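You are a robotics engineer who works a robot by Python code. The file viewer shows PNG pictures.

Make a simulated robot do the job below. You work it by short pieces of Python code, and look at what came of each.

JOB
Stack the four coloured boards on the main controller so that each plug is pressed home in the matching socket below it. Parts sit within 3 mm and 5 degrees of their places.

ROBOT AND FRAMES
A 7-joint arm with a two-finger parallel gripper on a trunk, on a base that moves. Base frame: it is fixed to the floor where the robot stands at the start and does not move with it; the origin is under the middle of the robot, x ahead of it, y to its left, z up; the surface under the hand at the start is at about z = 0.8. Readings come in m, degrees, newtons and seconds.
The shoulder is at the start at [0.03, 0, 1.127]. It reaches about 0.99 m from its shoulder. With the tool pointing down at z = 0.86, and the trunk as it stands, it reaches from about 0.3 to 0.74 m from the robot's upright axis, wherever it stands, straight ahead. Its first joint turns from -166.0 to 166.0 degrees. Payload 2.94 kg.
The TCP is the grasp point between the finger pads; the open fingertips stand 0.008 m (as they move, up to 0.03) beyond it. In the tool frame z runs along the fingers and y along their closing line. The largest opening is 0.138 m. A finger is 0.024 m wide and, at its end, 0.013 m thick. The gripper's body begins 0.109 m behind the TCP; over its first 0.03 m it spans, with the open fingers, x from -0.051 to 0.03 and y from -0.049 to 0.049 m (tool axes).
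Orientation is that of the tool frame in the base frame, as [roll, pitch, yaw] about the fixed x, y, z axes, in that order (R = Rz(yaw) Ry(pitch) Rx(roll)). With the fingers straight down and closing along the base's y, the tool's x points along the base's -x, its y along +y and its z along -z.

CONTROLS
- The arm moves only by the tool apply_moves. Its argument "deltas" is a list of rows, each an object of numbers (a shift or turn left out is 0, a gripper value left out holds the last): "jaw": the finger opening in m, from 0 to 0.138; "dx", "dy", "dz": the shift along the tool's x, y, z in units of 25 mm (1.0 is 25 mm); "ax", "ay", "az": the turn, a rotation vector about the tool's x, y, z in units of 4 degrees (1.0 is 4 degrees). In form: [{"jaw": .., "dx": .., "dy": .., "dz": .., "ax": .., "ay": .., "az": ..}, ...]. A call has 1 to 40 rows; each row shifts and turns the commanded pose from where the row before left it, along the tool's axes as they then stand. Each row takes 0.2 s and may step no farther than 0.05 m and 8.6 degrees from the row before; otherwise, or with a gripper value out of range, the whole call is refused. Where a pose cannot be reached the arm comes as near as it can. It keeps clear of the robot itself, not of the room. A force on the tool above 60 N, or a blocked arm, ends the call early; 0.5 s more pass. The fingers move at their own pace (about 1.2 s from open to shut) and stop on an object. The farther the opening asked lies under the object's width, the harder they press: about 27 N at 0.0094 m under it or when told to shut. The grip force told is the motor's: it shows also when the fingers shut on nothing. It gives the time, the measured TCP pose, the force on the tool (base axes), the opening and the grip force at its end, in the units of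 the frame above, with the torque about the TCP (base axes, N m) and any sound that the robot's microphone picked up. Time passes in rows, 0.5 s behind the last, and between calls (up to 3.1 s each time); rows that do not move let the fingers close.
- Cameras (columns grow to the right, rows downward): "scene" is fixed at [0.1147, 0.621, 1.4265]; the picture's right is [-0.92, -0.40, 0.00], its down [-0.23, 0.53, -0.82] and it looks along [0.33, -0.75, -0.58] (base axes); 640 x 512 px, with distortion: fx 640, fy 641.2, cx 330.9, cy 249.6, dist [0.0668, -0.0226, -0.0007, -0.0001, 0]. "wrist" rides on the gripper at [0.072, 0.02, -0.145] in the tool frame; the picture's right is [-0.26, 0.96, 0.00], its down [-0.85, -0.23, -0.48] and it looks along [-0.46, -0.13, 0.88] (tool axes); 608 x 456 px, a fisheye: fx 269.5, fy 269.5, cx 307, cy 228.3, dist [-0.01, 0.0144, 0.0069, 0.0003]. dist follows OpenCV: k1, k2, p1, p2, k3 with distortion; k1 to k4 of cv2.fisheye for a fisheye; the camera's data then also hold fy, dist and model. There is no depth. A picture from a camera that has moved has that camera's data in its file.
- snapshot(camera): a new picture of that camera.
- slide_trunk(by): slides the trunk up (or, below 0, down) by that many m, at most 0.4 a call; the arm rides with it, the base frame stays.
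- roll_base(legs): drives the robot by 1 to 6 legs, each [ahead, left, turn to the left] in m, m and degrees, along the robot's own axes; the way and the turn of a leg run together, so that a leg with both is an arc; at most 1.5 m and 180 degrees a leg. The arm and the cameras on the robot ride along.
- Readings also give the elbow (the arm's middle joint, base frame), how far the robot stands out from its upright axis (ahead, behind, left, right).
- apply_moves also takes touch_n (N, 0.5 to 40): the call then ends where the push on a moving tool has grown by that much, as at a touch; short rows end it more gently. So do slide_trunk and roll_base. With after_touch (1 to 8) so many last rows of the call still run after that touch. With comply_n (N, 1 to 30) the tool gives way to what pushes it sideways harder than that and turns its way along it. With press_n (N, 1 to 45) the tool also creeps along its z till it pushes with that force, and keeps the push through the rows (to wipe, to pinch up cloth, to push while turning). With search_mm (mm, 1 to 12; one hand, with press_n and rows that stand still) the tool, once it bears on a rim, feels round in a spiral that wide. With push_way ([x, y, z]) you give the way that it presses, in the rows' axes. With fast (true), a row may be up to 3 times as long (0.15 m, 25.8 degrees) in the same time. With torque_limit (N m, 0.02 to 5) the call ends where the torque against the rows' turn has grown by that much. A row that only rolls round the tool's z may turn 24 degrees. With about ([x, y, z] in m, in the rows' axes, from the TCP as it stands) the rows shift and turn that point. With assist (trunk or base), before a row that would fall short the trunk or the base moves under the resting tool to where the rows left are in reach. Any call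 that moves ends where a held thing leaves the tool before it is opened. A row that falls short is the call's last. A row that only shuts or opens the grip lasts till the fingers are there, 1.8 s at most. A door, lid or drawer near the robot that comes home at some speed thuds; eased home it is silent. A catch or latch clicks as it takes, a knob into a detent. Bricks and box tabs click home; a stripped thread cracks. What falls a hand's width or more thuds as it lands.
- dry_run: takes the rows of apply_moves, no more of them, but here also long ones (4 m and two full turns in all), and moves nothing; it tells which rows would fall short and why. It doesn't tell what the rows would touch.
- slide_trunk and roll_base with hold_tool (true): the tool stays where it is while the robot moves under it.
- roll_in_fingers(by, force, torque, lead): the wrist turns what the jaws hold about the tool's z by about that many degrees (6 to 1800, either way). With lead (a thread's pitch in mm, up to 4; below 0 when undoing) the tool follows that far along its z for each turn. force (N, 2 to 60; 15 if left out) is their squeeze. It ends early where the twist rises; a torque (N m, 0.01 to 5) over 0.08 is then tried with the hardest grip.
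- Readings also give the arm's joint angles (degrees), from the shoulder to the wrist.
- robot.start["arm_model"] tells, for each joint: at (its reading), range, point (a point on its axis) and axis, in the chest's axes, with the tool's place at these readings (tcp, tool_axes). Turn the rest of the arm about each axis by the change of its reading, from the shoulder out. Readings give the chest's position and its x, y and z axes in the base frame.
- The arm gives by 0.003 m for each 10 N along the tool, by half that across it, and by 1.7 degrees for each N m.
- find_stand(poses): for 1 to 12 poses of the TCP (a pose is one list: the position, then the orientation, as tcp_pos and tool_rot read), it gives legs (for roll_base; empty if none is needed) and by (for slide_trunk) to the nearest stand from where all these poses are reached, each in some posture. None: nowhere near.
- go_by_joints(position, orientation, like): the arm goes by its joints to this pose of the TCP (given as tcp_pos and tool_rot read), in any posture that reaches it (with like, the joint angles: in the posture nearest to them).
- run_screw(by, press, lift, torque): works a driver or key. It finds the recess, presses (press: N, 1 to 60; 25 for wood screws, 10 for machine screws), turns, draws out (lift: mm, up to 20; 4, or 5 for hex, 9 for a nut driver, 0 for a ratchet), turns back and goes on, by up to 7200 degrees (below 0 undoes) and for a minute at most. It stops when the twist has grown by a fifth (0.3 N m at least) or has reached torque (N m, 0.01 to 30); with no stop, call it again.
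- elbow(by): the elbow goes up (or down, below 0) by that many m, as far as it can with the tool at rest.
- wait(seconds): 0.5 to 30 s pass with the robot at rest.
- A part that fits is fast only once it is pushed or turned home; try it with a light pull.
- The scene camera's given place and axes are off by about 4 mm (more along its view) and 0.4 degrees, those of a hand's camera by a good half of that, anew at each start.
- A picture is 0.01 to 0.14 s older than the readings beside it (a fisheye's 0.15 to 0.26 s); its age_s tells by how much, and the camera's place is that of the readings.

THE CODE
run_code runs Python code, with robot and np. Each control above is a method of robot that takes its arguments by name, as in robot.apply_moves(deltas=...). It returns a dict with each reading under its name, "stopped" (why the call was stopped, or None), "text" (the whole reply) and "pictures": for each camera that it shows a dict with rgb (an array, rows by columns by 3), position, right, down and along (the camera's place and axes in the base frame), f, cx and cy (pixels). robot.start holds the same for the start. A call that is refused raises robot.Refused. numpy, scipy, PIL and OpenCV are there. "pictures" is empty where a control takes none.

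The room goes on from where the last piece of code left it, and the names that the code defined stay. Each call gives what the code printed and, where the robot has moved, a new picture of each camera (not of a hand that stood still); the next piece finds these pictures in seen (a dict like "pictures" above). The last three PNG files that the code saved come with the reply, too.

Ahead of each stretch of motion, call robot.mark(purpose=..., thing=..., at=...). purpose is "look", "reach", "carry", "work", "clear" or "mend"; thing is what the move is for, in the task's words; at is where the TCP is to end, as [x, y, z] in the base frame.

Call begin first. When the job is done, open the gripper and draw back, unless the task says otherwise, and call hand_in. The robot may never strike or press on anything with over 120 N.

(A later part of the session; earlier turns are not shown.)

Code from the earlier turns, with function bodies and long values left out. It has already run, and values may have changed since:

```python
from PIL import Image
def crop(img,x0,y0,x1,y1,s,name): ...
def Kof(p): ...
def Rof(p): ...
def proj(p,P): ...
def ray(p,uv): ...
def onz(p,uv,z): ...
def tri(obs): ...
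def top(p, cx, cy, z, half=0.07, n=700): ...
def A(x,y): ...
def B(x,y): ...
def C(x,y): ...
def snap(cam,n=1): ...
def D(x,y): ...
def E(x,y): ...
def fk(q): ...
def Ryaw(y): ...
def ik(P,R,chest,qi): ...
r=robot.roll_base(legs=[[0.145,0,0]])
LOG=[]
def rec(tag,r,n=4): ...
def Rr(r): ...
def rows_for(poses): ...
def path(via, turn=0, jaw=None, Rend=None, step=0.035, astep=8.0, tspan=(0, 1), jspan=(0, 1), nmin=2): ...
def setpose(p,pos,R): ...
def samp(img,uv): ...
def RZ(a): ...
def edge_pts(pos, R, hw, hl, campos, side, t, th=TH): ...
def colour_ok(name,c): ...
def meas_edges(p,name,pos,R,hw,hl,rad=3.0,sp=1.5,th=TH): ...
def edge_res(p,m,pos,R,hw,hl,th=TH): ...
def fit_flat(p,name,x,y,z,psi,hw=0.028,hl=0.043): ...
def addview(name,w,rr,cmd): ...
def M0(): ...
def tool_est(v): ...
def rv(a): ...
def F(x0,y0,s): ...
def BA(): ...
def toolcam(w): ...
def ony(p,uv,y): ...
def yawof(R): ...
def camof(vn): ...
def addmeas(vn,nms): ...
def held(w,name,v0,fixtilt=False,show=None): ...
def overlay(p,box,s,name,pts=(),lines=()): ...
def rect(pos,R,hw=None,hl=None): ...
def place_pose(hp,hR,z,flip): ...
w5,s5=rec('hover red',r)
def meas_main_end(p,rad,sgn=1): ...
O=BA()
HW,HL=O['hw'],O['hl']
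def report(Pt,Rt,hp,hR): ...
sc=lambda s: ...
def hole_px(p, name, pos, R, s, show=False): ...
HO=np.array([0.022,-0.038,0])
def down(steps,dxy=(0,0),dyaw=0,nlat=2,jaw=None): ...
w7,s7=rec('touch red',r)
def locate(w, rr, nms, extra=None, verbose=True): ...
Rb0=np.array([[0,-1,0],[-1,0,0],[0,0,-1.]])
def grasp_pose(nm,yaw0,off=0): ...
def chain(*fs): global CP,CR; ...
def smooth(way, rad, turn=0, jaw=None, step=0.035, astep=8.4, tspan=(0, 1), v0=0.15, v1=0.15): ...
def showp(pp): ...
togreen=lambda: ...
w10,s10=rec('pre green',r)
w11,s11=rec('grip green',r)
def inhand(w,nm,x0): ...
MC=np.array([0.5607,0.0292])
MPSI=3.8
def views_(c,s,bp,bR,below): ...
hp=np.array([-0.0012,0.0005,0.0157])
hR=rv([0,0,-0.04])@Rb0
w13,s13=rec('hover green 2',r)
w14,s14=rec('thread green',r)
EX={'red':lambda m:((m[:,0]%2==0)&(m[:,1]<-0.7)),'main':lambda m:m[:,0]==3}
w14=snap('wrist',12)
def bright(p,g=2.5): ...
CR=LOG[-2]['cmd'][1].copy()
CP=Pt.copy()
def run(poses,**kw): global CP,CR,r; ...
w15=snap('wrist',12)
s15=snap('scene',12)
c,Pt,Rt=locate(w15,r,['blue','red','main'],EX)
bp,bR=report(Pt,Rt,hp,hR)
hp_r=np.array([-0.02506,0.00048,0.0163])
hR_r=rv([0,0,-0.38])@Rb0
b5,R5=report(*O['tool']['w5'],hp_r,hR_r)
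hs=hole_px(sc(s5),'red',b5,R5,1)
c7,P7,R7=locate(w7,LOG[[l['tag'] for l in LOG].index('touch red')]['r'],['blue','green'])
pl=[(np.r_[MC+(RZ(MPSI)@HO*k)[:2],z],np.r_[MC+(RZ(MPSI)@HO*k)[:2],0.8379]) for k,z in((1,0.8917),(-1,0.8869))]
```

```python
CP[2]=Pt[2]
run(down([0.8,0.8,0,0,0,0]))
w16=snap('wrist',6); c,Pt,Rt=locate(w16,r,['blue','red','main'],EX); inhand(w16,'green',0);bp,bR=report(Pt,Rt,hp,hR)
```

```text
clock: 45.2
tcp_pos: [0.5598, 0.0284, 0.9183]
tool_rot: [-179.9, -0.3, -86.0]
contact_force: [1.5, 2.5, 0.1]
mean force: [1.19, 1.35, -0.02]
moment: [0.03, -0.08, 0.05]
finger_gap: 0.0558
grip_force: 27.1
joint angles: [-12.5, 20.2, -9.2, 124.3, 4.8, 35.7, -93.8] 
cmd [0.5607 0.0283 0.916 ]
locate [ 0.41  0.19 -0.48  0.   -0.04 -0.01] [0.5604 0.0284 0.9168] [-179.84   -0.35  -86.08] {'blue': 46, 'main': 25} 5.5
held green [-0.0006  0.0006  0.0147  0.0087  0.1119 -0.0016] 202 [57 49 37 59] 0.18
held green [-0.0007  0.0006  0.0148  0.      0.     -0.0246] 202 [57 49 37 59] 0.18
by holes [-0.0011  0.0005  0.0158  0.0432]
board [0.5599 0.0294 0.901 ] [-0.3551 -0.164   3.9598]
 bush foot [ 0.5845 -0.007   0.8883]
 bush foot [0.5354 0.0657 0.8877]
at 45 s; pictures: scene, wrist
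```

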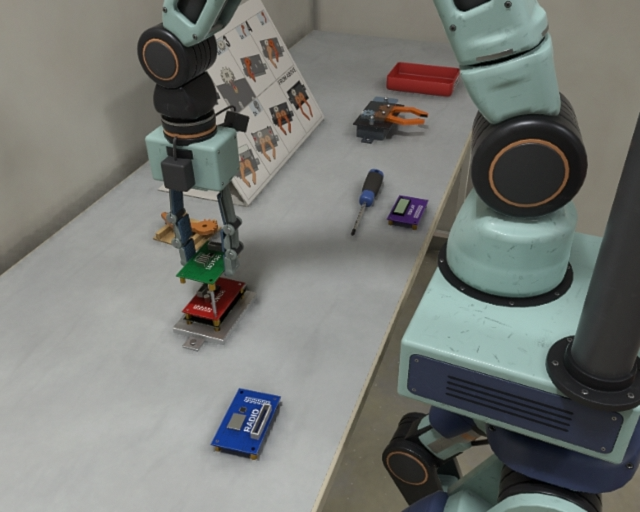

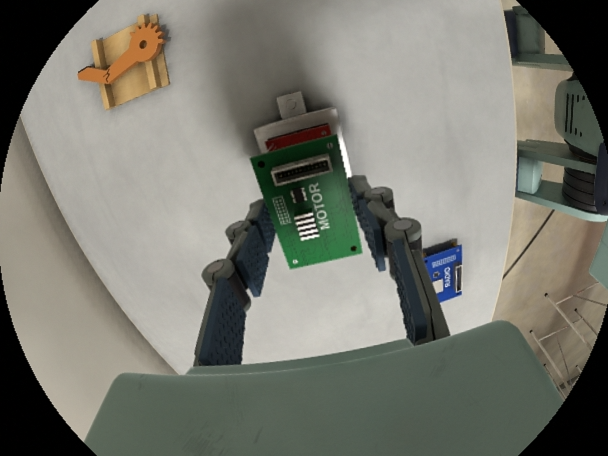

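```python
run(down([0.3,0.8]+[1]*4+[2,3,3,3],(0.0004,0.0006),nlat=1)+down([16.1,0],(0.0004,0.0006),nlat=1),touch_n=4); w17,s17=rec('thread green 3',r)
c,Pt,Rt=locate(w17,r,['blue','red','main'],EX); inhand(w17,'green',0);bp,bR=report(Pt,Rt,hp,hR)
crop(w17['rgb'],210,85,420,285,5,'a.png'); crop(s17['rgb'],140,200,290,360,6,'b.png')
```

```text
clock: 47.8
tcp_pos: [0.5613, 0.0297, 0.8992]
tool_rot: [180.0, -0.4, -86.4]
contact_force: [-0.7, 0.0, 0.0]
mean force: [-0.1, 0.07, -0.52]
moment: [0.0, 0.02, 0.0]
finger_gap: 0.0558
grip_force: 26.9
joint angles: [-12.1, 22.5, -8.7, 124.6, 5.3, 33.2, -94.0] 
cmd [0.5611 0.0289 0.8999]
locate [-0.1  -0.35 -0.06  0.01  0.01  0.03] [0.5608 0.0284 0.9001] [179.98  -0.43 -86.31] {'blue': 46, 'main': 31} 6.3
held green [-0.0005  0.0007  0.0146  0.0148  0.025   0.0322] 186 [42 49 40 55] 0.19
held green [-0.0005  0.0007  0.0146  0.      0.      0.03  ] 187 [42 49 41 55] 0.18
by holes [ 0.0316  0.0388 -0.1468  2.1739]
board [0.5603 0.0295 0.8844] [-0.4341  0.0241  3.7285]
 bush foot [ 0.5847 -0.0071  0.8717]
 bush foot [0.5358 0.0659 0.8711]
at 48 s; pictures: scene, wrist, a.png, b.png
```

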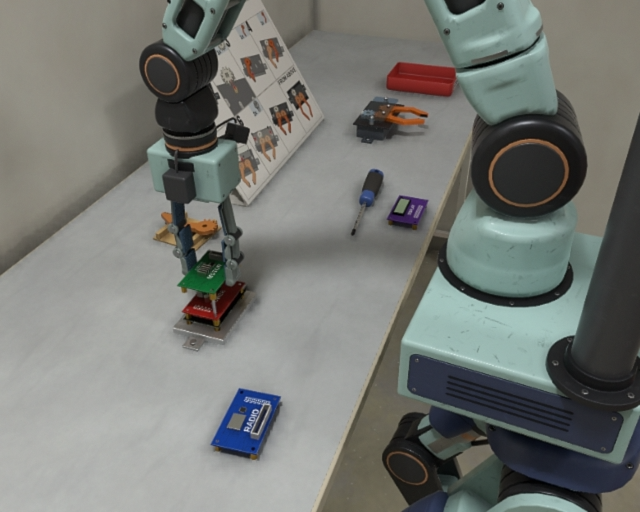

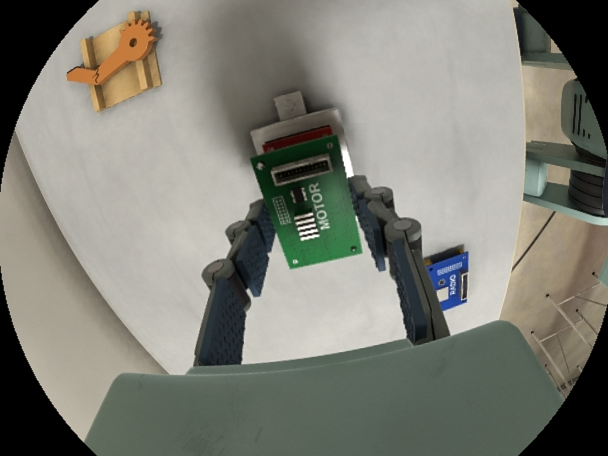

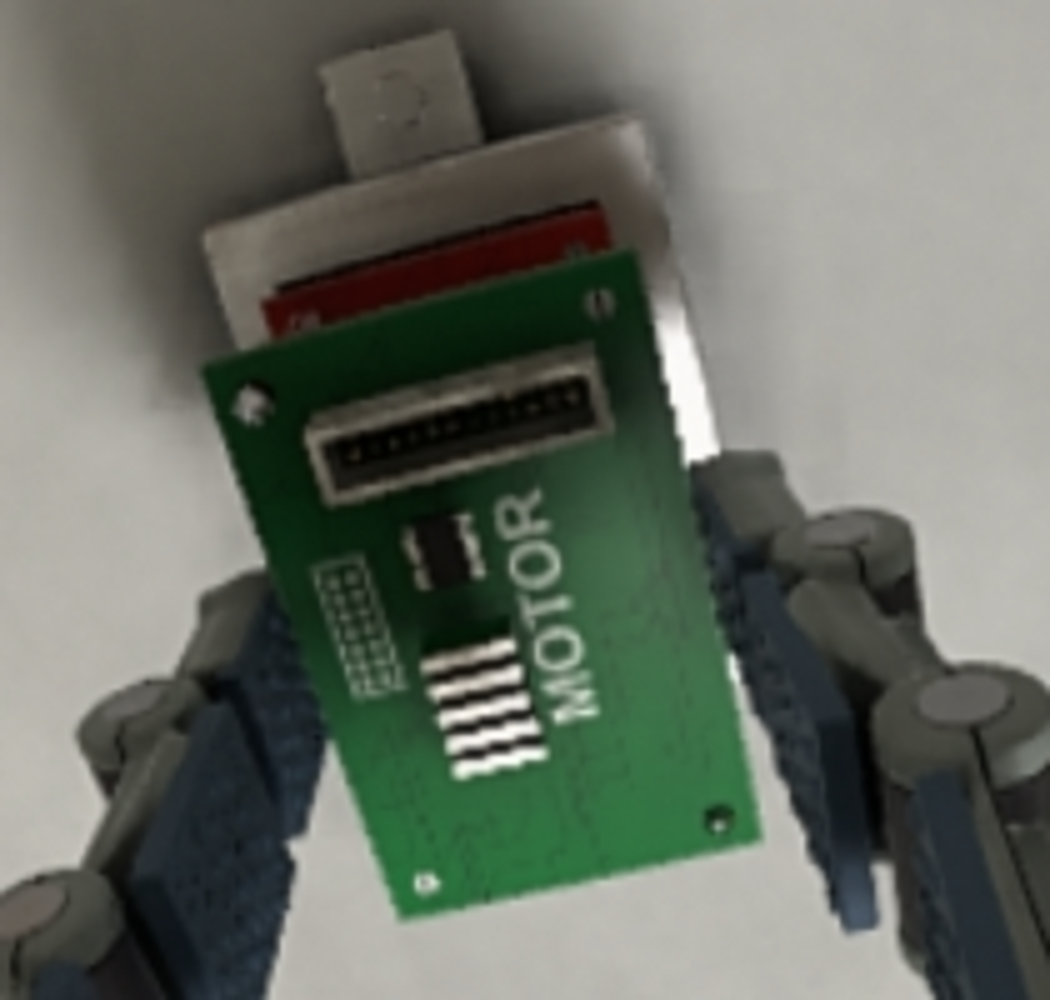

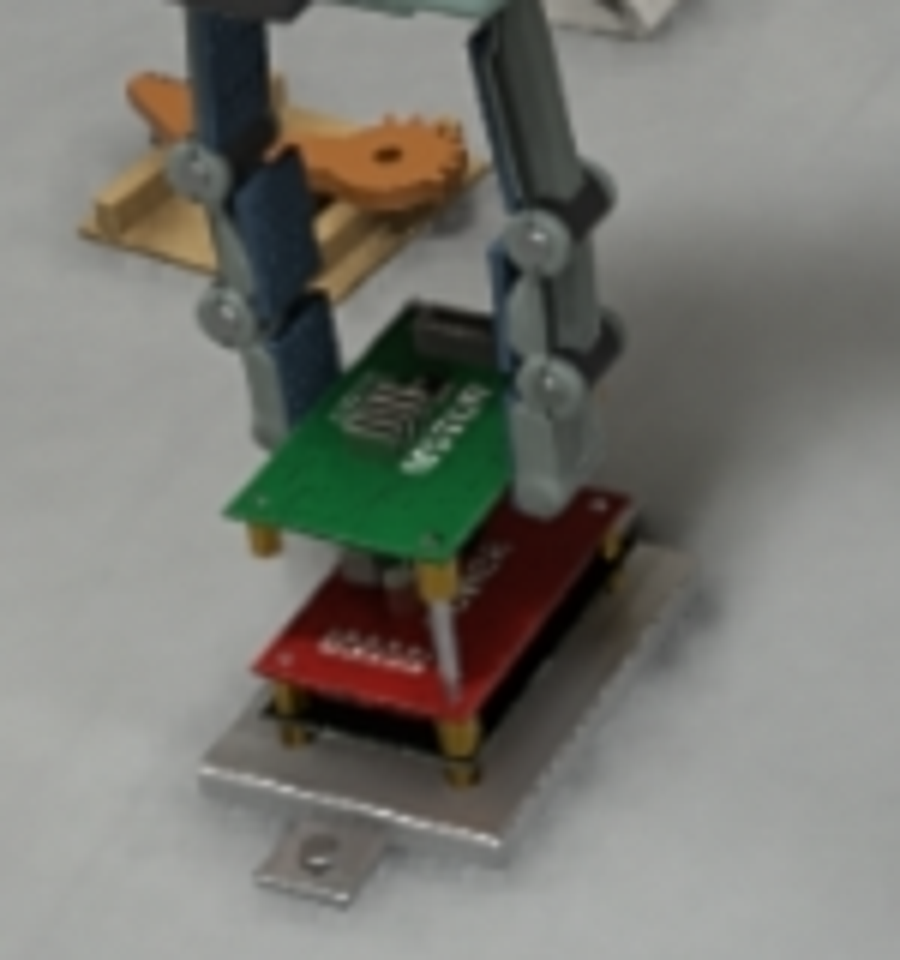

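```python
robot.mark(purpose='work',thing='green board',at=[CP[0],CP[1],0.867])
pp=down([3,4.5,4.5,4.5,4,3,2]+[1.3]*11)
pp=[(p_,rv([0.28*min(1,(i+1)/4),0,0])@R_,j) for i,(p_,R_,j) in enumerate(pp)]
run(pp,touch_n=12); w18,s18=rec('press green',r)
c,Pt,Rt=locate(w18,r,['blue','main'],EX); held(w18,'green',[0,0,0.016,0,0,0]);bp,bR=report(Pt,Rt,hp,hR)
crop(w18['rgb'],210,85,420,285,5,'a.png'); crop(s18['rgb'],160,240,270,360,8,'b.png')
```

```text
clock: 51.7
tcp_pos: [0.5608, 0.0293, 0.8679]
tool_rot: [179.9, 0.0, -86.3]
contact_force: [-0.6, 1.3, 0.2]
moment: [-0.06, -0.08, -0.01]
finger_gap: 0.0558
grip_force: 26.9
joint angles: [-10.4, 27.1, -7.0, 124.9, 6.6, 28.4, -95.3]
heard: snap
stopped in row 17: the force on the tool changed by as much as was asked; the commanded pose now lies on the row's line, as far along as the tool got 
cmd [0.5611 0.0289 0.8679]
locate [ 0.38 -0.81 -0.49 -0.02 -0.03  0.01] [0.5612 0.0285 0.8678] [179.94  -0.05 -86.3 ] {'blue': 53, 'main': 28} 7.9
held green [-0.0005  0.0006  0.0147  0.2366  0.104  -0.0039] 176 [40 47 46 43] 0.22
board [0.5606 0.0297 0.8521] [-0.047   0.061   3.7362]
 bush foot [ 0.585  -0.0068  0.8391]
 bush foot [0.5362 0.0661 0.8391]
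at 52 s; pictures: scene, wrist, a.png, b.png
```

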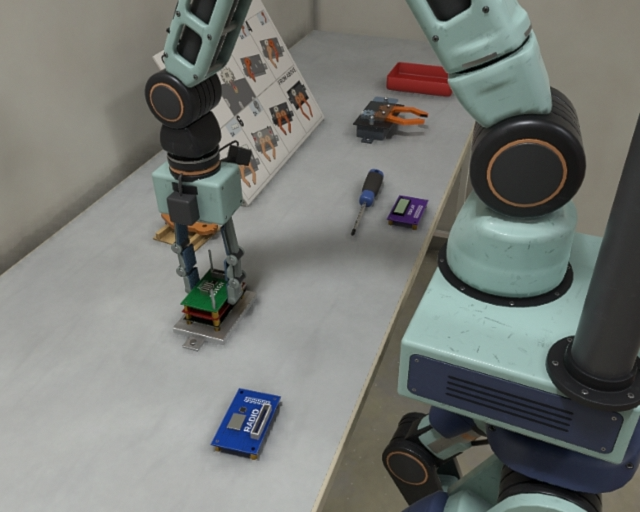

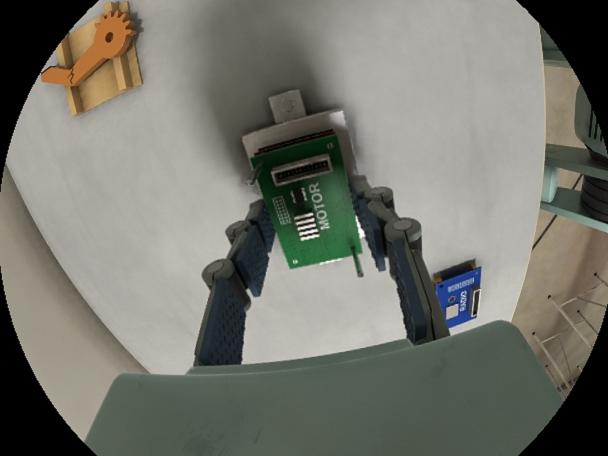

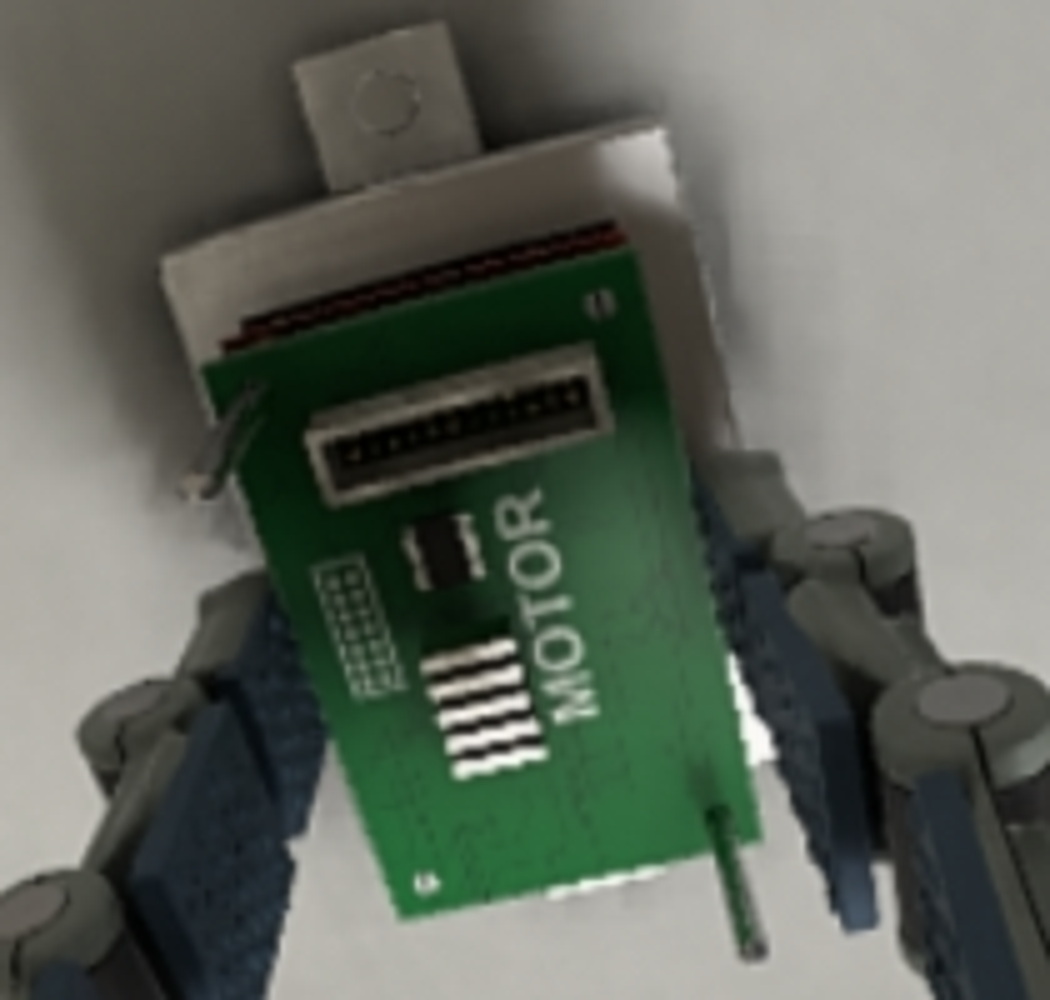

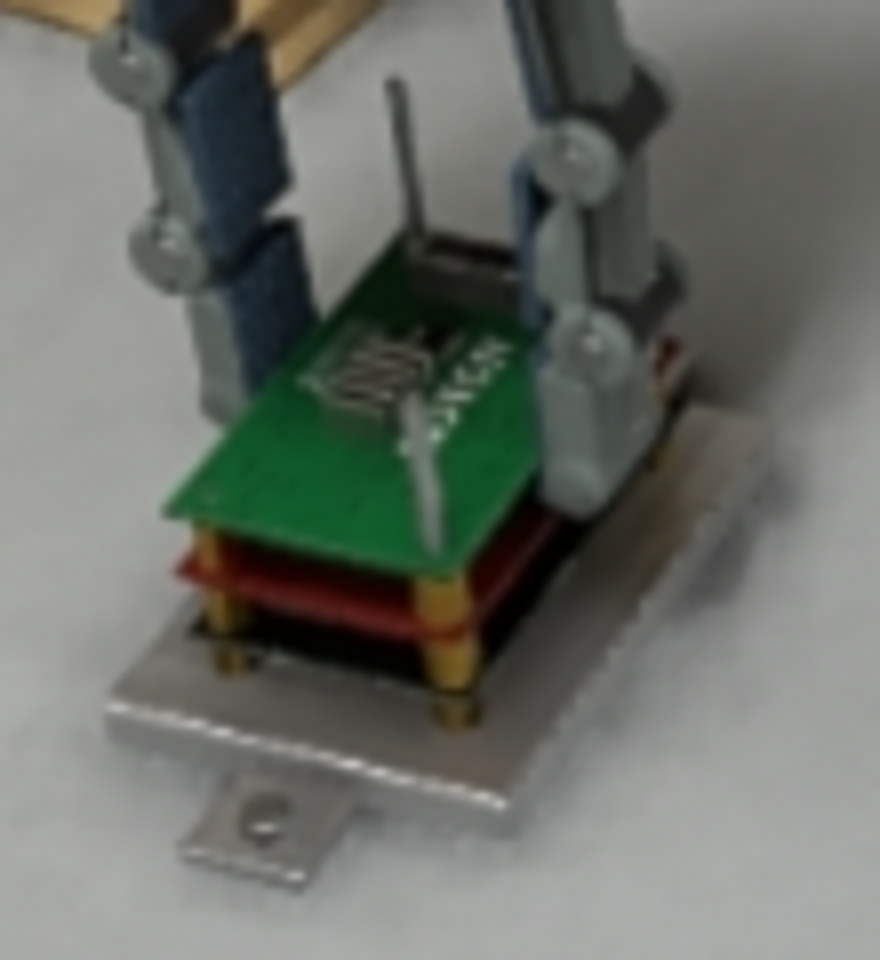

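```python
CP[2]=Pt[2]
run(down([-0.7,-0.7,0,0,0]))
assert r['mean force'][2]<-1.8
G,GR=grasp_pose('blue',270.3,0.018); print(G,yawof(GR))
robot.mark(purpose='clear',thing='green board',at=[CP[0],CP[1],0.945])
run(down([1.2,0],jaw=0.072))
assert r['finger_gap']>0.068
pp=smooth([np.r_[CP[:2],0.965],np.r_[G[:2],0.93],G+[0,0,0.035]],[(0.03,0.06),(0.07,0.05)],turn=yawof(GR)-yawof(CR),tspan=(0.4,0.85))
showp(pp)
assert 'every row' in robot.dry_run(deltas=rows_for(pp))['text']
robot.mark(purpose='reach',thing='blue board',at=G.tolist())
run(pp+[pp[-1]]); w19,s19=rec('pre blue',r)
c,Pt,Rt=locate(w19,r,['blue'])
crop(w19['rgb'],210,105,420,305,5,'a.png'); crop(s19['rgb'],160,235,270,360,8,'b.png')
```

```text
clock: 52.8
tcp_pos: [0.5608, 0.0293, 0.8679]
tool_rot: [179.9, 0.0, -86.3]
contact_force: [0.3, 0.6, -2.6]
mean force: [0.1, 0.75, -2.78]
moment: [-0.04, -0.09, 0.0]
finger_gap: 0.0558
grip_force: 27.2
joint angles: [-10.3, 27.0, -7.0, 124.9, 6.6, 28.4, -95.3] 
cmd [0.5611 0.0289 0.8692]
[0.4199 0.1737 0.8339] 278.4833825078791
clock: 53.4
tcp_pos: [0.5612, 0.0279, 0.8685]
tool_rot: [-180.0, 0.0, -86.3]
contact_force: [0.4, 0.3, 0.1]
moment: [0.01, 0.0, -0.01]
finger_gap: 0.0723
grip_force: 0.0
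joint angles: [-10.2, 27.1, -7.0, 124.8, 6.6, 28.4, -95.4] 
cmd [0.5611 0.0289 0.868 ]
[0.561 0.029 0.878] 274 None
[0.561 0.029 0.9  ] 274 None
[0.561 0.029 0.932] 274 None
[0.548 0.042 0.956] 274 None
[0.525 0.066 0.956] 274 None
[0.503 0.089 0.951] 275 None
[0.48  0.112 0.945] 276 None
[0.457 0.135 0.939] 277 None
[0.436 0.157 0.925] 277 None
[0.422 0.171 0.9  ] 278 None
[0.42  0.174 0.879] 278 None
[0.42  0.174 0.869] 278 None
every row is in reach
clock: 56.1
tcp_pos: [0.4182, 0.1734, 0.8687]
tool_rot: [-180.0, 0.0, -81.4]
contact_force: [0.0, 0.0, 0.4]
moment: [0.0, -0.01, 0.01]
finger_gap: 0.0723
grip_force: 0.0
joint angles: [-33.3, 18.5, 2.1, 141.1, -2.1, 20.4, -61.1] 
cmd [0.4199 0.1737 0.8689]
locate [-0.23 -0.87 -0.12 -0.02  0.01  0.  ] [0.4183 0.1728 0.8691] [-179.98   -0.09  -81.43] {'blue': 183} 3.8
at 56 s; pictures: scene, wrist, a.png, b.png
```

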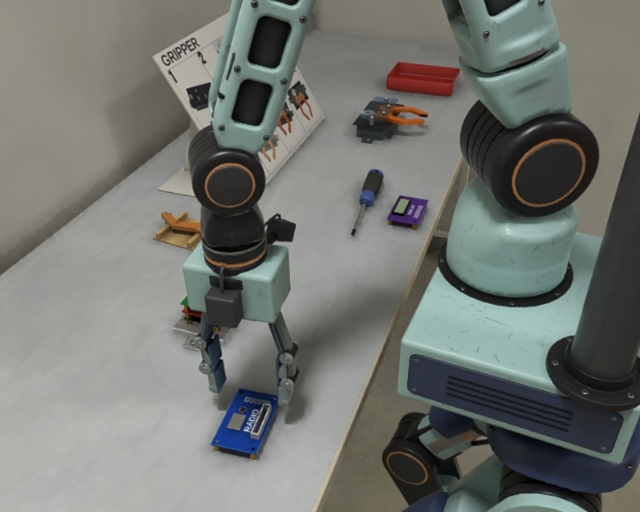

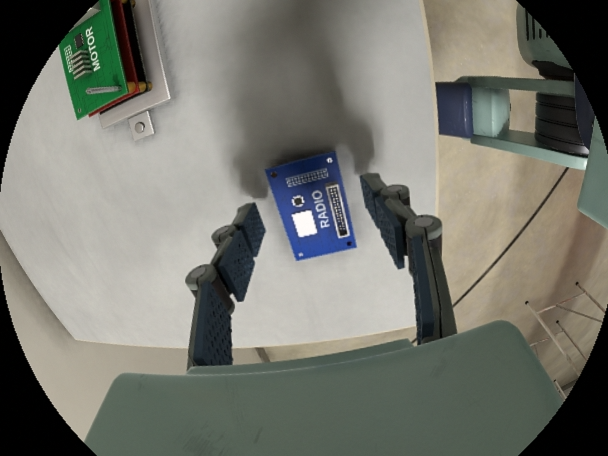

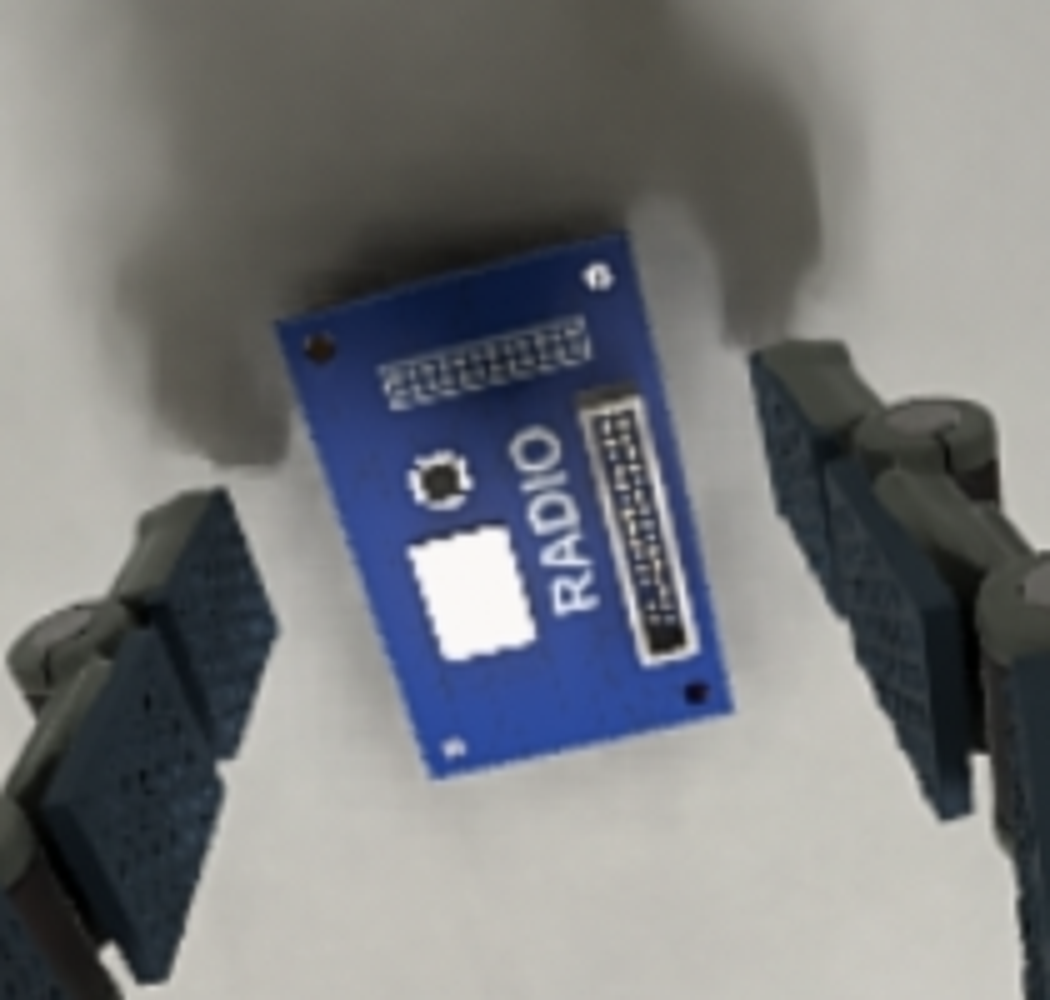

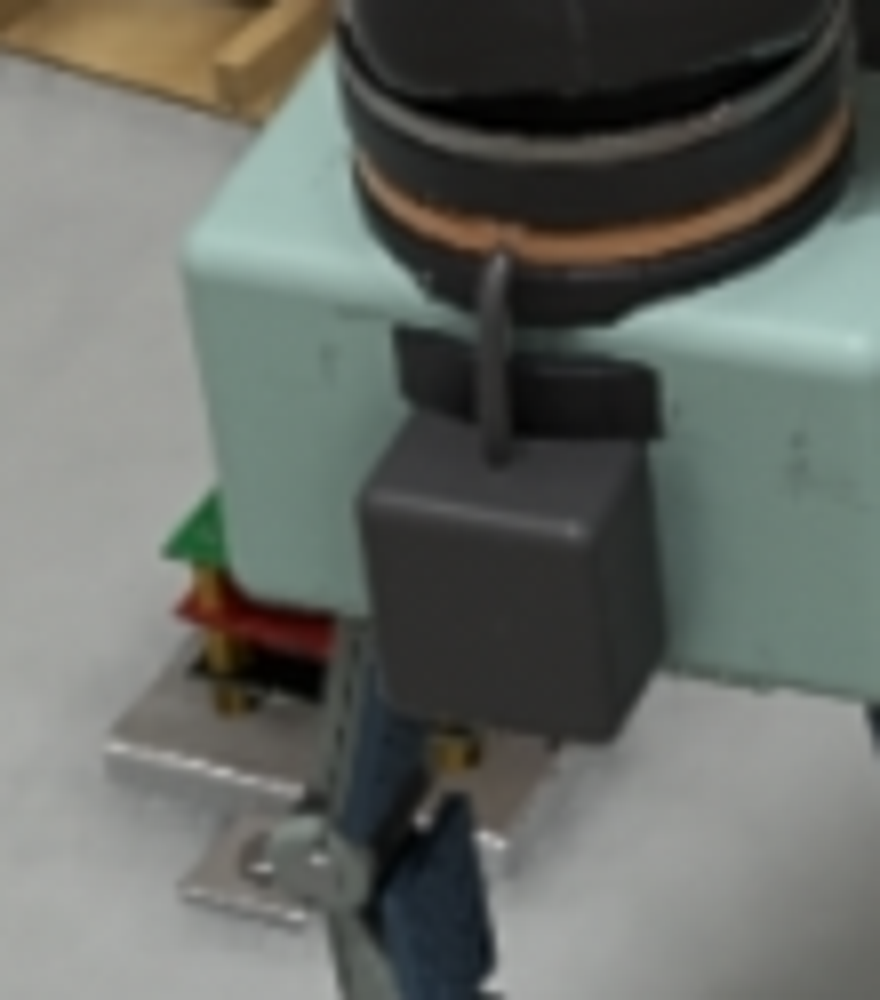

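```python
T=G+(CP-Pt)
run(path([T+[0,0,0.015],T],step=0.014))
assert not r['stopped'] and abs(r['contact_force'][2])<2
run([(CP,CR,0.044),(CP,CR,None)])
assert 0.054<r['finger_gap']<0.057
w20,s20=rec('grip blue',r)
hp,hR=inhand(w20,'blue',-0.018); print(hp)
assert np.linalg.norm(hp-[-0.018,0.0005,0.0157])<0.002
MC=np.array([0.5605,0.0296]); MPSI=3.75
P,R=place_pose(hp,hR,0.9115,False); P=P+[0.0001,0.0004,0]; print(P,yawof(R))
assert abs(yawof(R)-273.7)<1.5
pp=smooth([np.r_[CP[:2],0.94],np.r_[P[:2],0.955],P],[(0.06,0.06),(0.05,0.024)],turn=yawof(R)-yawof(CR),tspan=(0.2,0.85),step=0.03)
showp(pp)
robot.mark(purpose='carry',thing='blue board',at=[P[0],P[1],0.8812])
run(pp+[pp[-1]]); w21,s21=rec('hover blue',r,8)
O['b']['red']=(np.r_[0.5606,0.0293,0.8379],3.85); O['b']['green']=(np.r_[0.5606,0.0296,0.8517],3.74)
EX={'green':lambda m:((m[:,0]%2==0)&(m[:,1]<-0.6)),'main':lambda m:m[:,0]==3}
c,Pt,Rt=locate(w21,r,['green','main'],EX)
inhand(w21,'blue',-0.018); bp,bR=report(Pt,Rt,hp,hR)
hs=hole_px(sc(s21),'blue',bp,bR,-1); print('scene hole',onz(sc(s21),[hs[0]],bp[2]),bp-bR@HO)
views_(bright(c,1.6),s21,bp,bR,0.8517)
```

```text
clock: 57.1
tcp_pos: [0.4208, 0.1749, 0.8323]
tool_rot: [-180.0, 0.1, -81.4]
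contact_force: [-0.1, 0.0, 0.4]
moment: [0.05, 0.0, -0.04]
finger_gap: 0.0723
grip_force: 0.0
joint angles: [-33.7, 25.6, 1.6, 140.6, -3.0, 13.8, -60.4] 
cmd [0.4216 0.1747 0.8336]
clock: 58.1
tcp_pos: [0.4207, 0.1747, 0.8325]
tool_rot: [-180.0, 0.1, -81.4]
contact_force: [0.6, -0.6, 0.2]
mean force: [0.03, -0.16, -0.17]
moment: [0.04, 0.03, -0.01]
finger_gap: 0.0556
grip_force: 26.5
joint angles: [-33.6, 25.6, 1.6, 140.6, -3.0, 13.8, -60.4] 
cmd [0.4216 0.1747 0.8336]
held blue [-0.0184  0.0007  0.015  -0.018  -0.3207 -0.674 ] 124 [41 47 36  0] 0.13
held blue [-0.0186  0.0007  0.0149  0.     -0.     -0.6376] 124 [41 47 36  0] 0.13
by holes [-0.0189  0.0005  0.0154 -0.765 ]
[-0.0187  0.0006  0.0151]
[0.5622 0.0113 0.9266] 273.0486817178395
[0.422 0.175 0.843] 278 None
[0.422 0.175 0.861] 278 None
[0.422 0.174 0.888] 278 None
[0.427 0.169 0.916] 278 None
[0.441 0.153 0.937] 277 None
[0.459 0.131 0.944] 276 None
[0.479 0.108 0.946] 276 None
[0.498 0.086 0.948] 275 None
[0.517 0.064 0.95 ] 274 None
[0.536 0.041 0.952] 274 None
[0.554 0.021 0.948] 273 None
[0.562 0.012 0.936] 273 None
[0.562 0.011 0.927] 273 None
every row is in reach
clock: 61.4
tcp_pos: [0.5618, 0.011, 0.9269]
tool_rot: [179.8, -0.1, -87.0]
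contact_force: [0.2, 0.4, -0.1]
moment: [0.02, 0.01, 0.01]
finger_gap: 0.0556
grip_force: 26.8
joint angles: [-10.3, 19.3, -10.0, 123.6, 5.3, 37.6, -96.1] 
cmd [0.5622 0.0113 0.9266]
locate [-0.    0.05  0.01  0.   -0.    0.03] [0.5616 0.0103 0.9272] [179.84  -0.11 -87.04] {'main': 26} 3.4
held blue [-0.0183  0.0008  0.0144  0.0774  0.1814 -0.5502] 154 [41 47 47 19] 0.15
held blue [-0.0183  0.0007  0.0146  0.      0.     -0.5752] 153 [41 47 47 18] 0.15
by holes [-0.0189  0.0006  0.0155 -0.6517]
board [0.56   0.0289 0.912 ] [-0.1042  0.1594  3.6589]
 bush foot [ 0.5844 -0.0076  0.8991]
 bush foot [0.5356 0.0654 0.899 ]
scene hole [[0.536  0.0656 0.912 ]] [0.5356 0.0655 0.912 ]
at 61 s; pictures: scene, wrist, a.png, b.png
```

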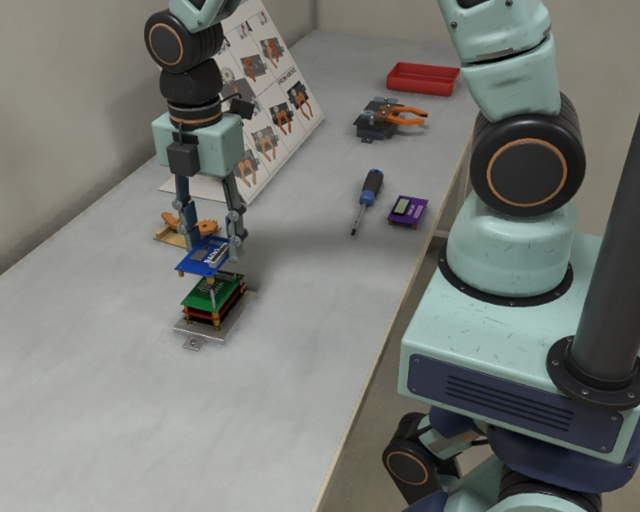

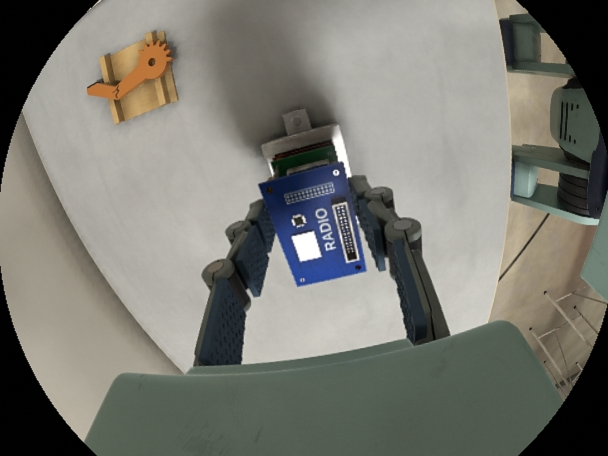

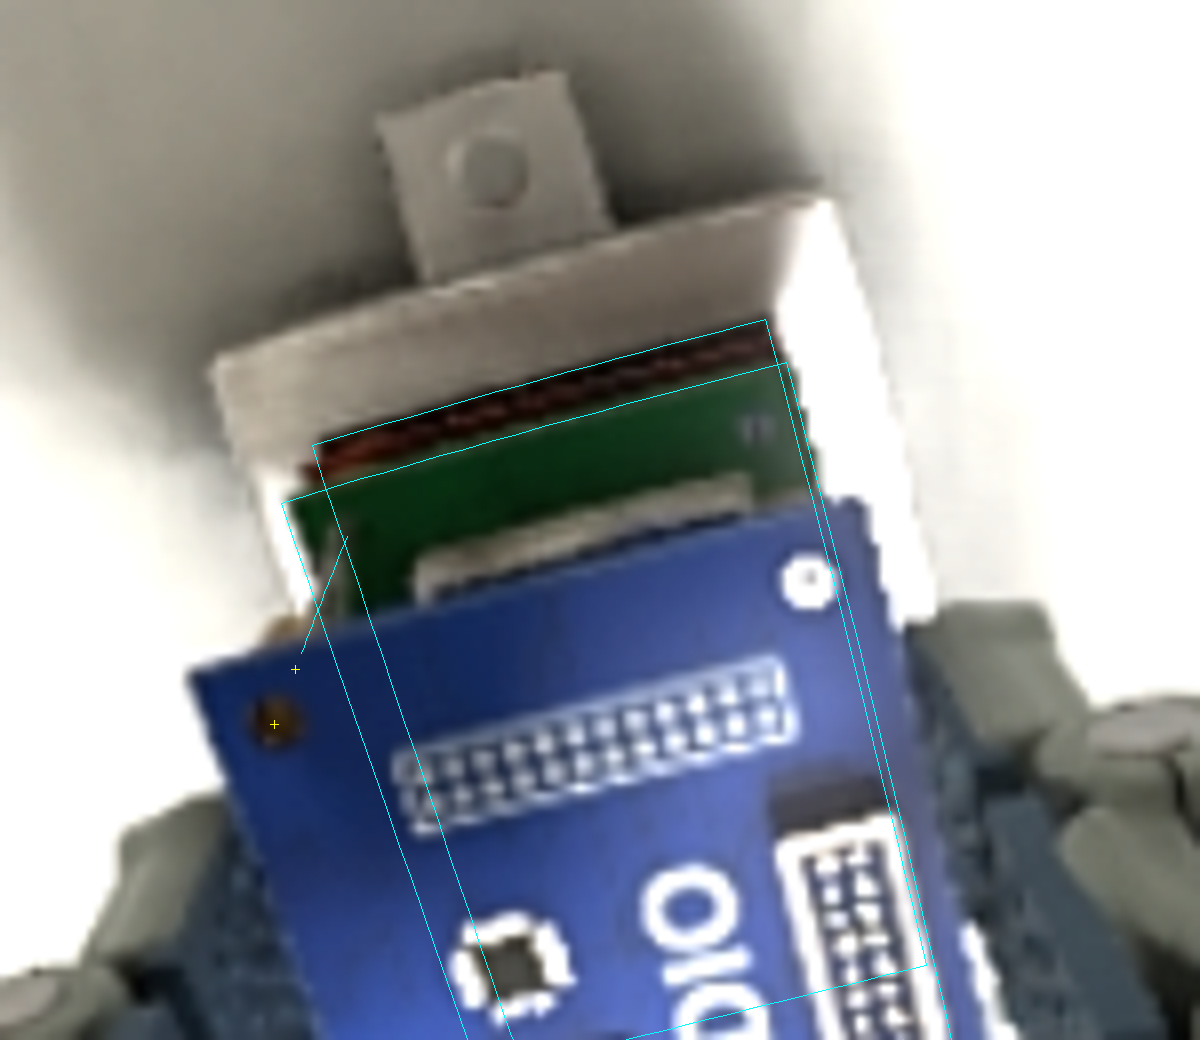

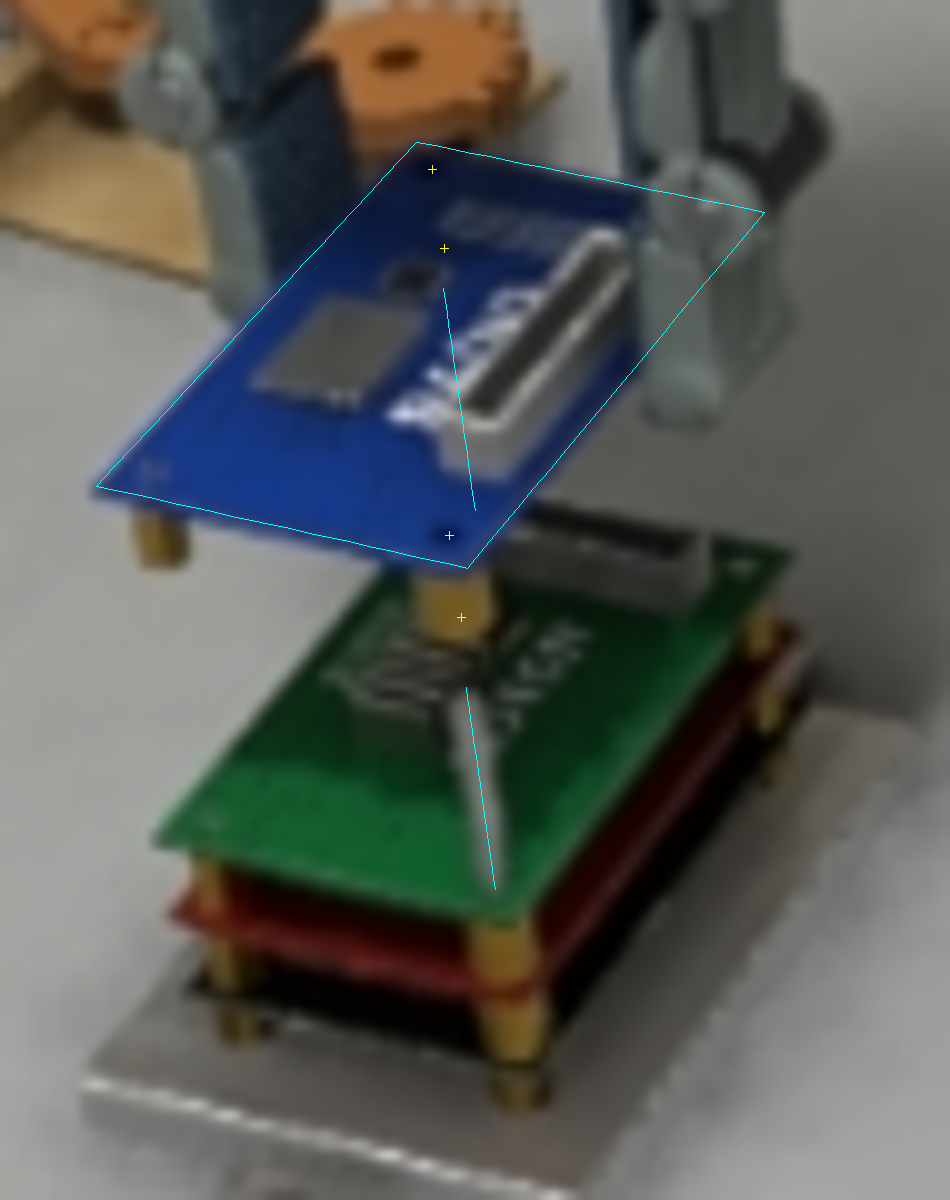

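```python
run(down([2,2,2,1.5]+[1]*9+[2,3,3,2.5,0,0],(0.00035,0.00045),dyaw=0.08),touch_n=4.5); w22,s22=rec('thread blue',r)
c,Pt,Rt=locate(w22,r,['green','main'],EX); held(w22,'blue',[-0.018,0,0.016,0,0,0]);bp,bR=report(Pt,Rt,hp,hR)
crop(w22['rgb'],210,100,420,300,5,'a.png'); crop(s22['rgb'],140,200,290,360,6,'b.png')
```

```text
clock: 65.3
tcp_pos: [0.5624, 0.0107, 0.9001]
tool_rot: [179.8, 0.0, -87.1]
contact_force: [0.1, -0.3, -0.4]
mean force: [-0.34, -0.37, 0.16]
moment: [-0.03, -0.06, -0.01]
finger_gap: 0.0556
grip_force: 26.8
joint angles: [-9.6, 23.0, -8.9, 124.3, 6.3, 33.2, -96.8] 
cmd [0.5626 0.0118 0.8996]
locate [ 0.04 -0.58 -0.12 -0.02 -0.   -0.01] [0.5623 0.0112 0.8989] [179.87  -0.04 -87.13] {'main': 20} 3.4
held blue [-0.0183  0.0007  0.0146  0.0956 -0.0109 -0.5385] 152 [41 47 44 20] 0.14
board [0.5607 0.0299 0.8838] [-0.0351  0.1286  3.5676]
 bush foot [ 0.585  -0.0067  0.8708]
 bush foot [0.5363 0.0665 0.8708]
at 65 s; pictures: scene, wrist, a.png, b.png
```

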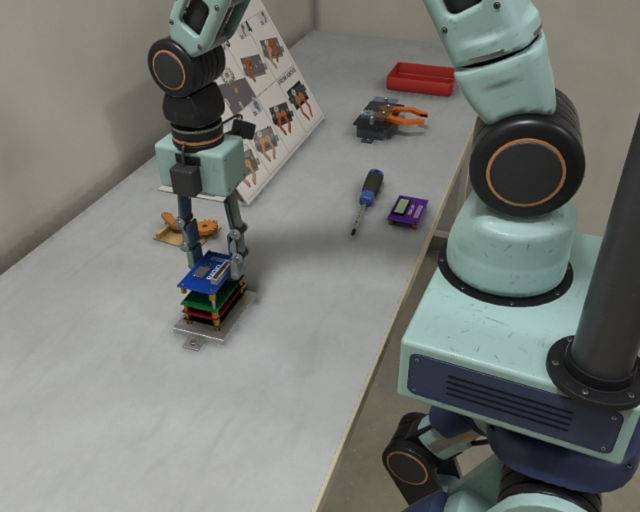

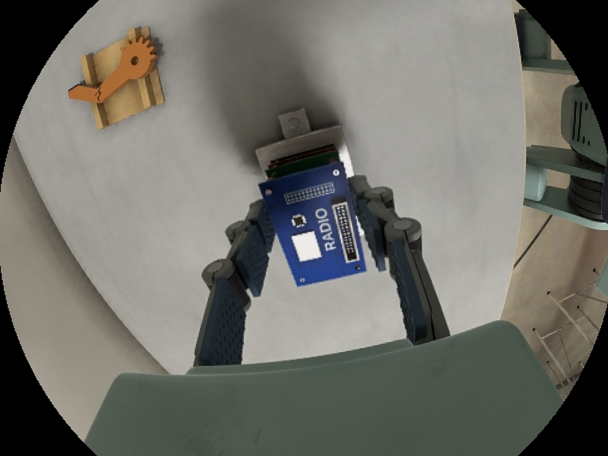

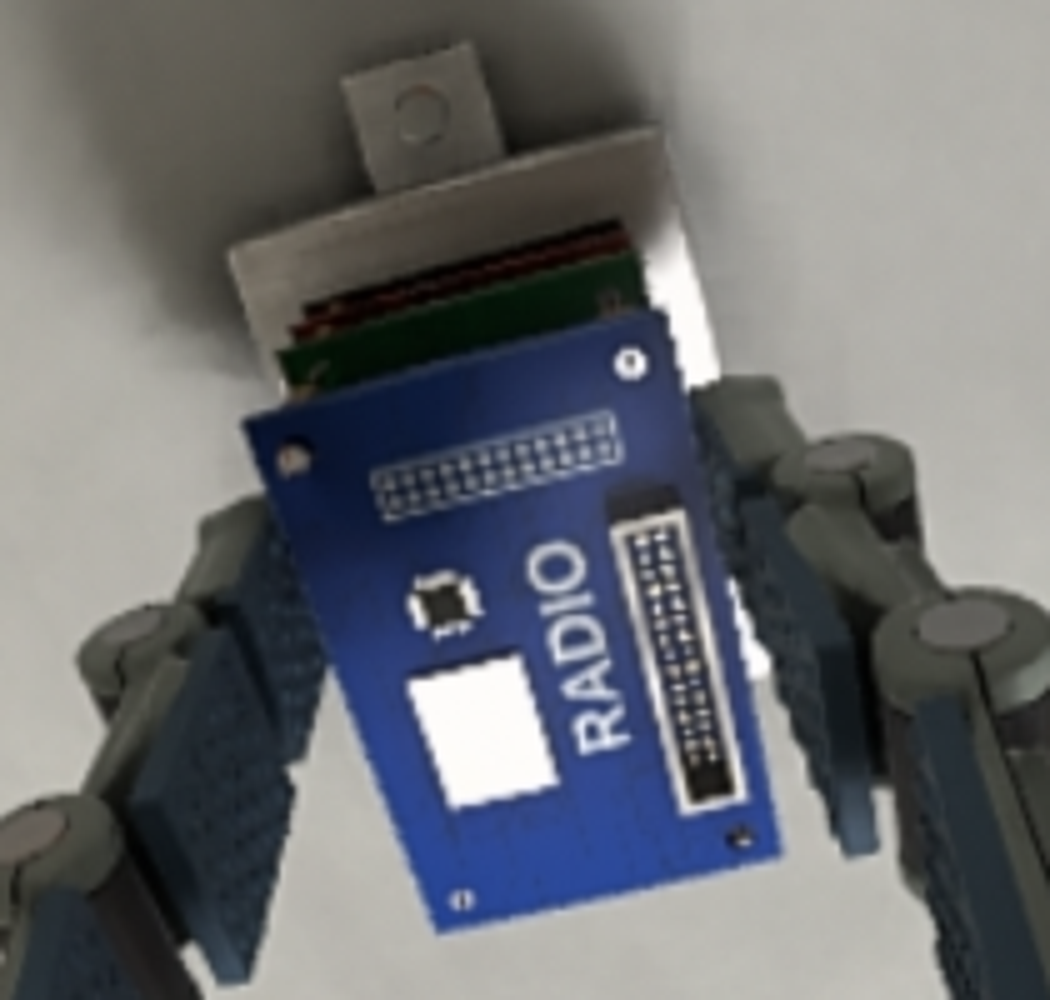

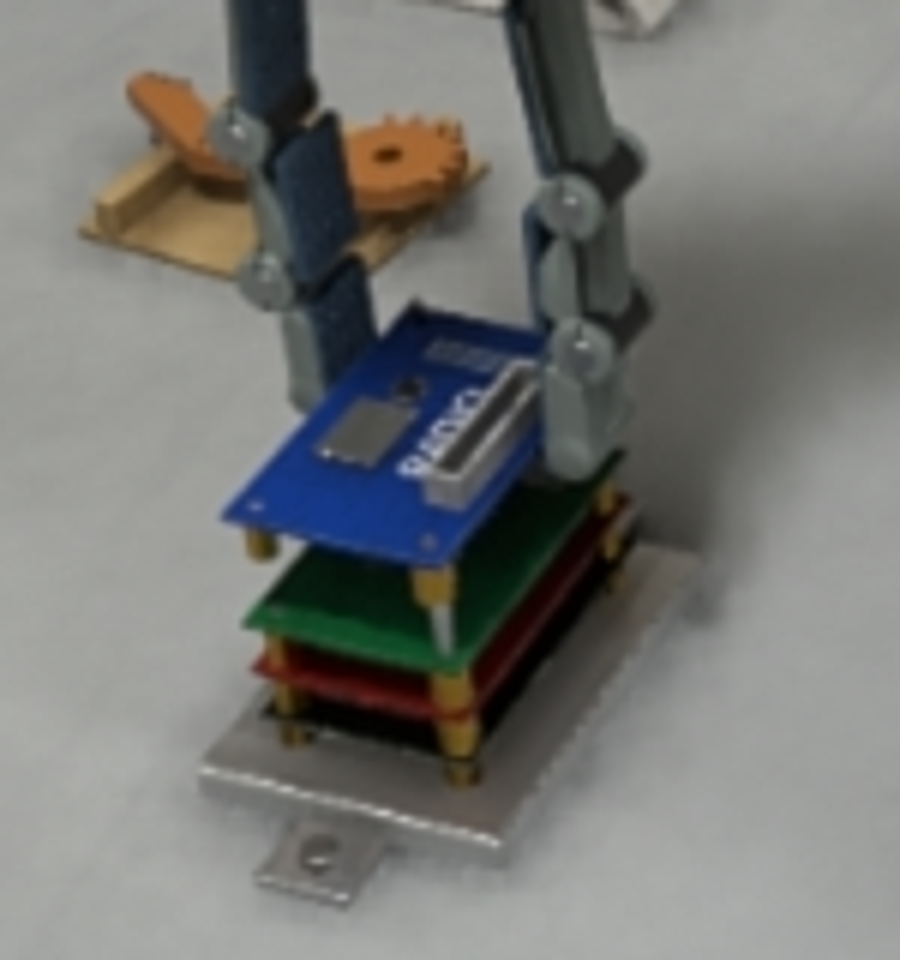

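```python
robot.mark(purpose='work',thing='blue board',at=[CP[0],CP[1],0.881])
run(down([3,3.5,3,2]+[1.3]*11),touch_n=12); w23,s23=rec('press blue',r)
c,Pt,Rt=locate(w23,r,['main'],EX); held(w23,'blue',[-0.018,0,0.016,0,0,0]);bp,bR=report(Pt,Rt,hp,hR)
crop(w23['rgb'],210,100,420,300,5,'a.png'); crop(s23['rgb'],160,240,270,360,8,'b.png')
print('screwdriver',onz(O['cams']['s'],[(353,234),(368,200),(375,172)],0.815))
G,GR=grasp_pose('purple',270.0,0.012); print(G,yawof(GR))
topurple=lambda:smooth([np.r_[CP[:2],0.965],np.r_[G[:2],0.93],G+[0,0,0.035]],[(0.03,0.06),(0.08,0.05)],turn=yawof(GR)-yawof(CR),tspan=(0.4,0.85))
showp(topurple())
```

```text
clock: 68.6
tcp_pos: [0.561, 0.012, 0.8819]
tool_rot: [179.8, 0.0, -87.1]
contact_force: [-0.2, 0.0, 0.8]
moment: [0.04, -0.01, 0.02]
finger_gap: 0.0556
grip_force: 27.0
joint angles: [-8.7, 25.2, -8.1, 124.7, 6.8, 30.6, -97.3]
heard: snap
stopped in row 14: the force on the tool changed by as much as was asked; the commanded pose now lies on the row's line, as far along as the tool got 
cmd [0.5626 0.0118 0.8819]
locate [ 0.04 -0.59 -0.13 -0.01 -0.01  0.02] [0.5613 0.0107 0.8818] [179.87  -0.01 -87.07] {'main': 16} 4.0
held blue [-0.0181  0.0007  0.0146  0.0176 -0.4008 -0.5703] 145 [41 44 48 12] 0.17
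board [0.5597 0.0294 0.8667] [-0.0055  0.1347  3.6342]
 bush foot [ 0.584  -0.0072  0.8536]
 bush foot [0.5353 0.0659 0.8537]
screwdriver [[ 0.4486 -0.2298  0.815 ]
 [ 0.465  -0.3458  0.815 ]
 [ 0.4906 -0.4529  0.815 ]]
[ 0.3874 -0.3515  0.8339] 273.0040970625415
[0.563 0.012 0.891] 273 None
[0.563 0.012 0.908] 273 None
[0.563 0.012 0.932] 273 None
[ 0.555 -0.003  0.957] 273 None
[ 0.541 -0.034  0.96 ] 273 None
[ 0.526 -0.065  0.958] 273 None
[ 0.511 -0.096  0.955] 273 None
[ 0.496 -0.127  0.952] 273 None
[ 0.481 -0.158  0.949] 273 None
[ 0.466 -0.189  0.946] 273 None
[ 0.451 -0.22   0.943] 273 None
[ 0.436 -0.251  0.94 ] 273 None
[ 0.421 -0.282  0.937] 273 None
[ 0.406 -0.313  0.93 ] 273 None
[ 0.394 -0.338  0.915] 273 None
[ 0.388 -0.35   0.894] 273 None
[ 0.387 -0.352  0.878] 273 None
[ 0.387 -0.352  0.869] 273 None
every row is in reach
at 69 s; pictures: scene, wrist, a.png, b.png
```

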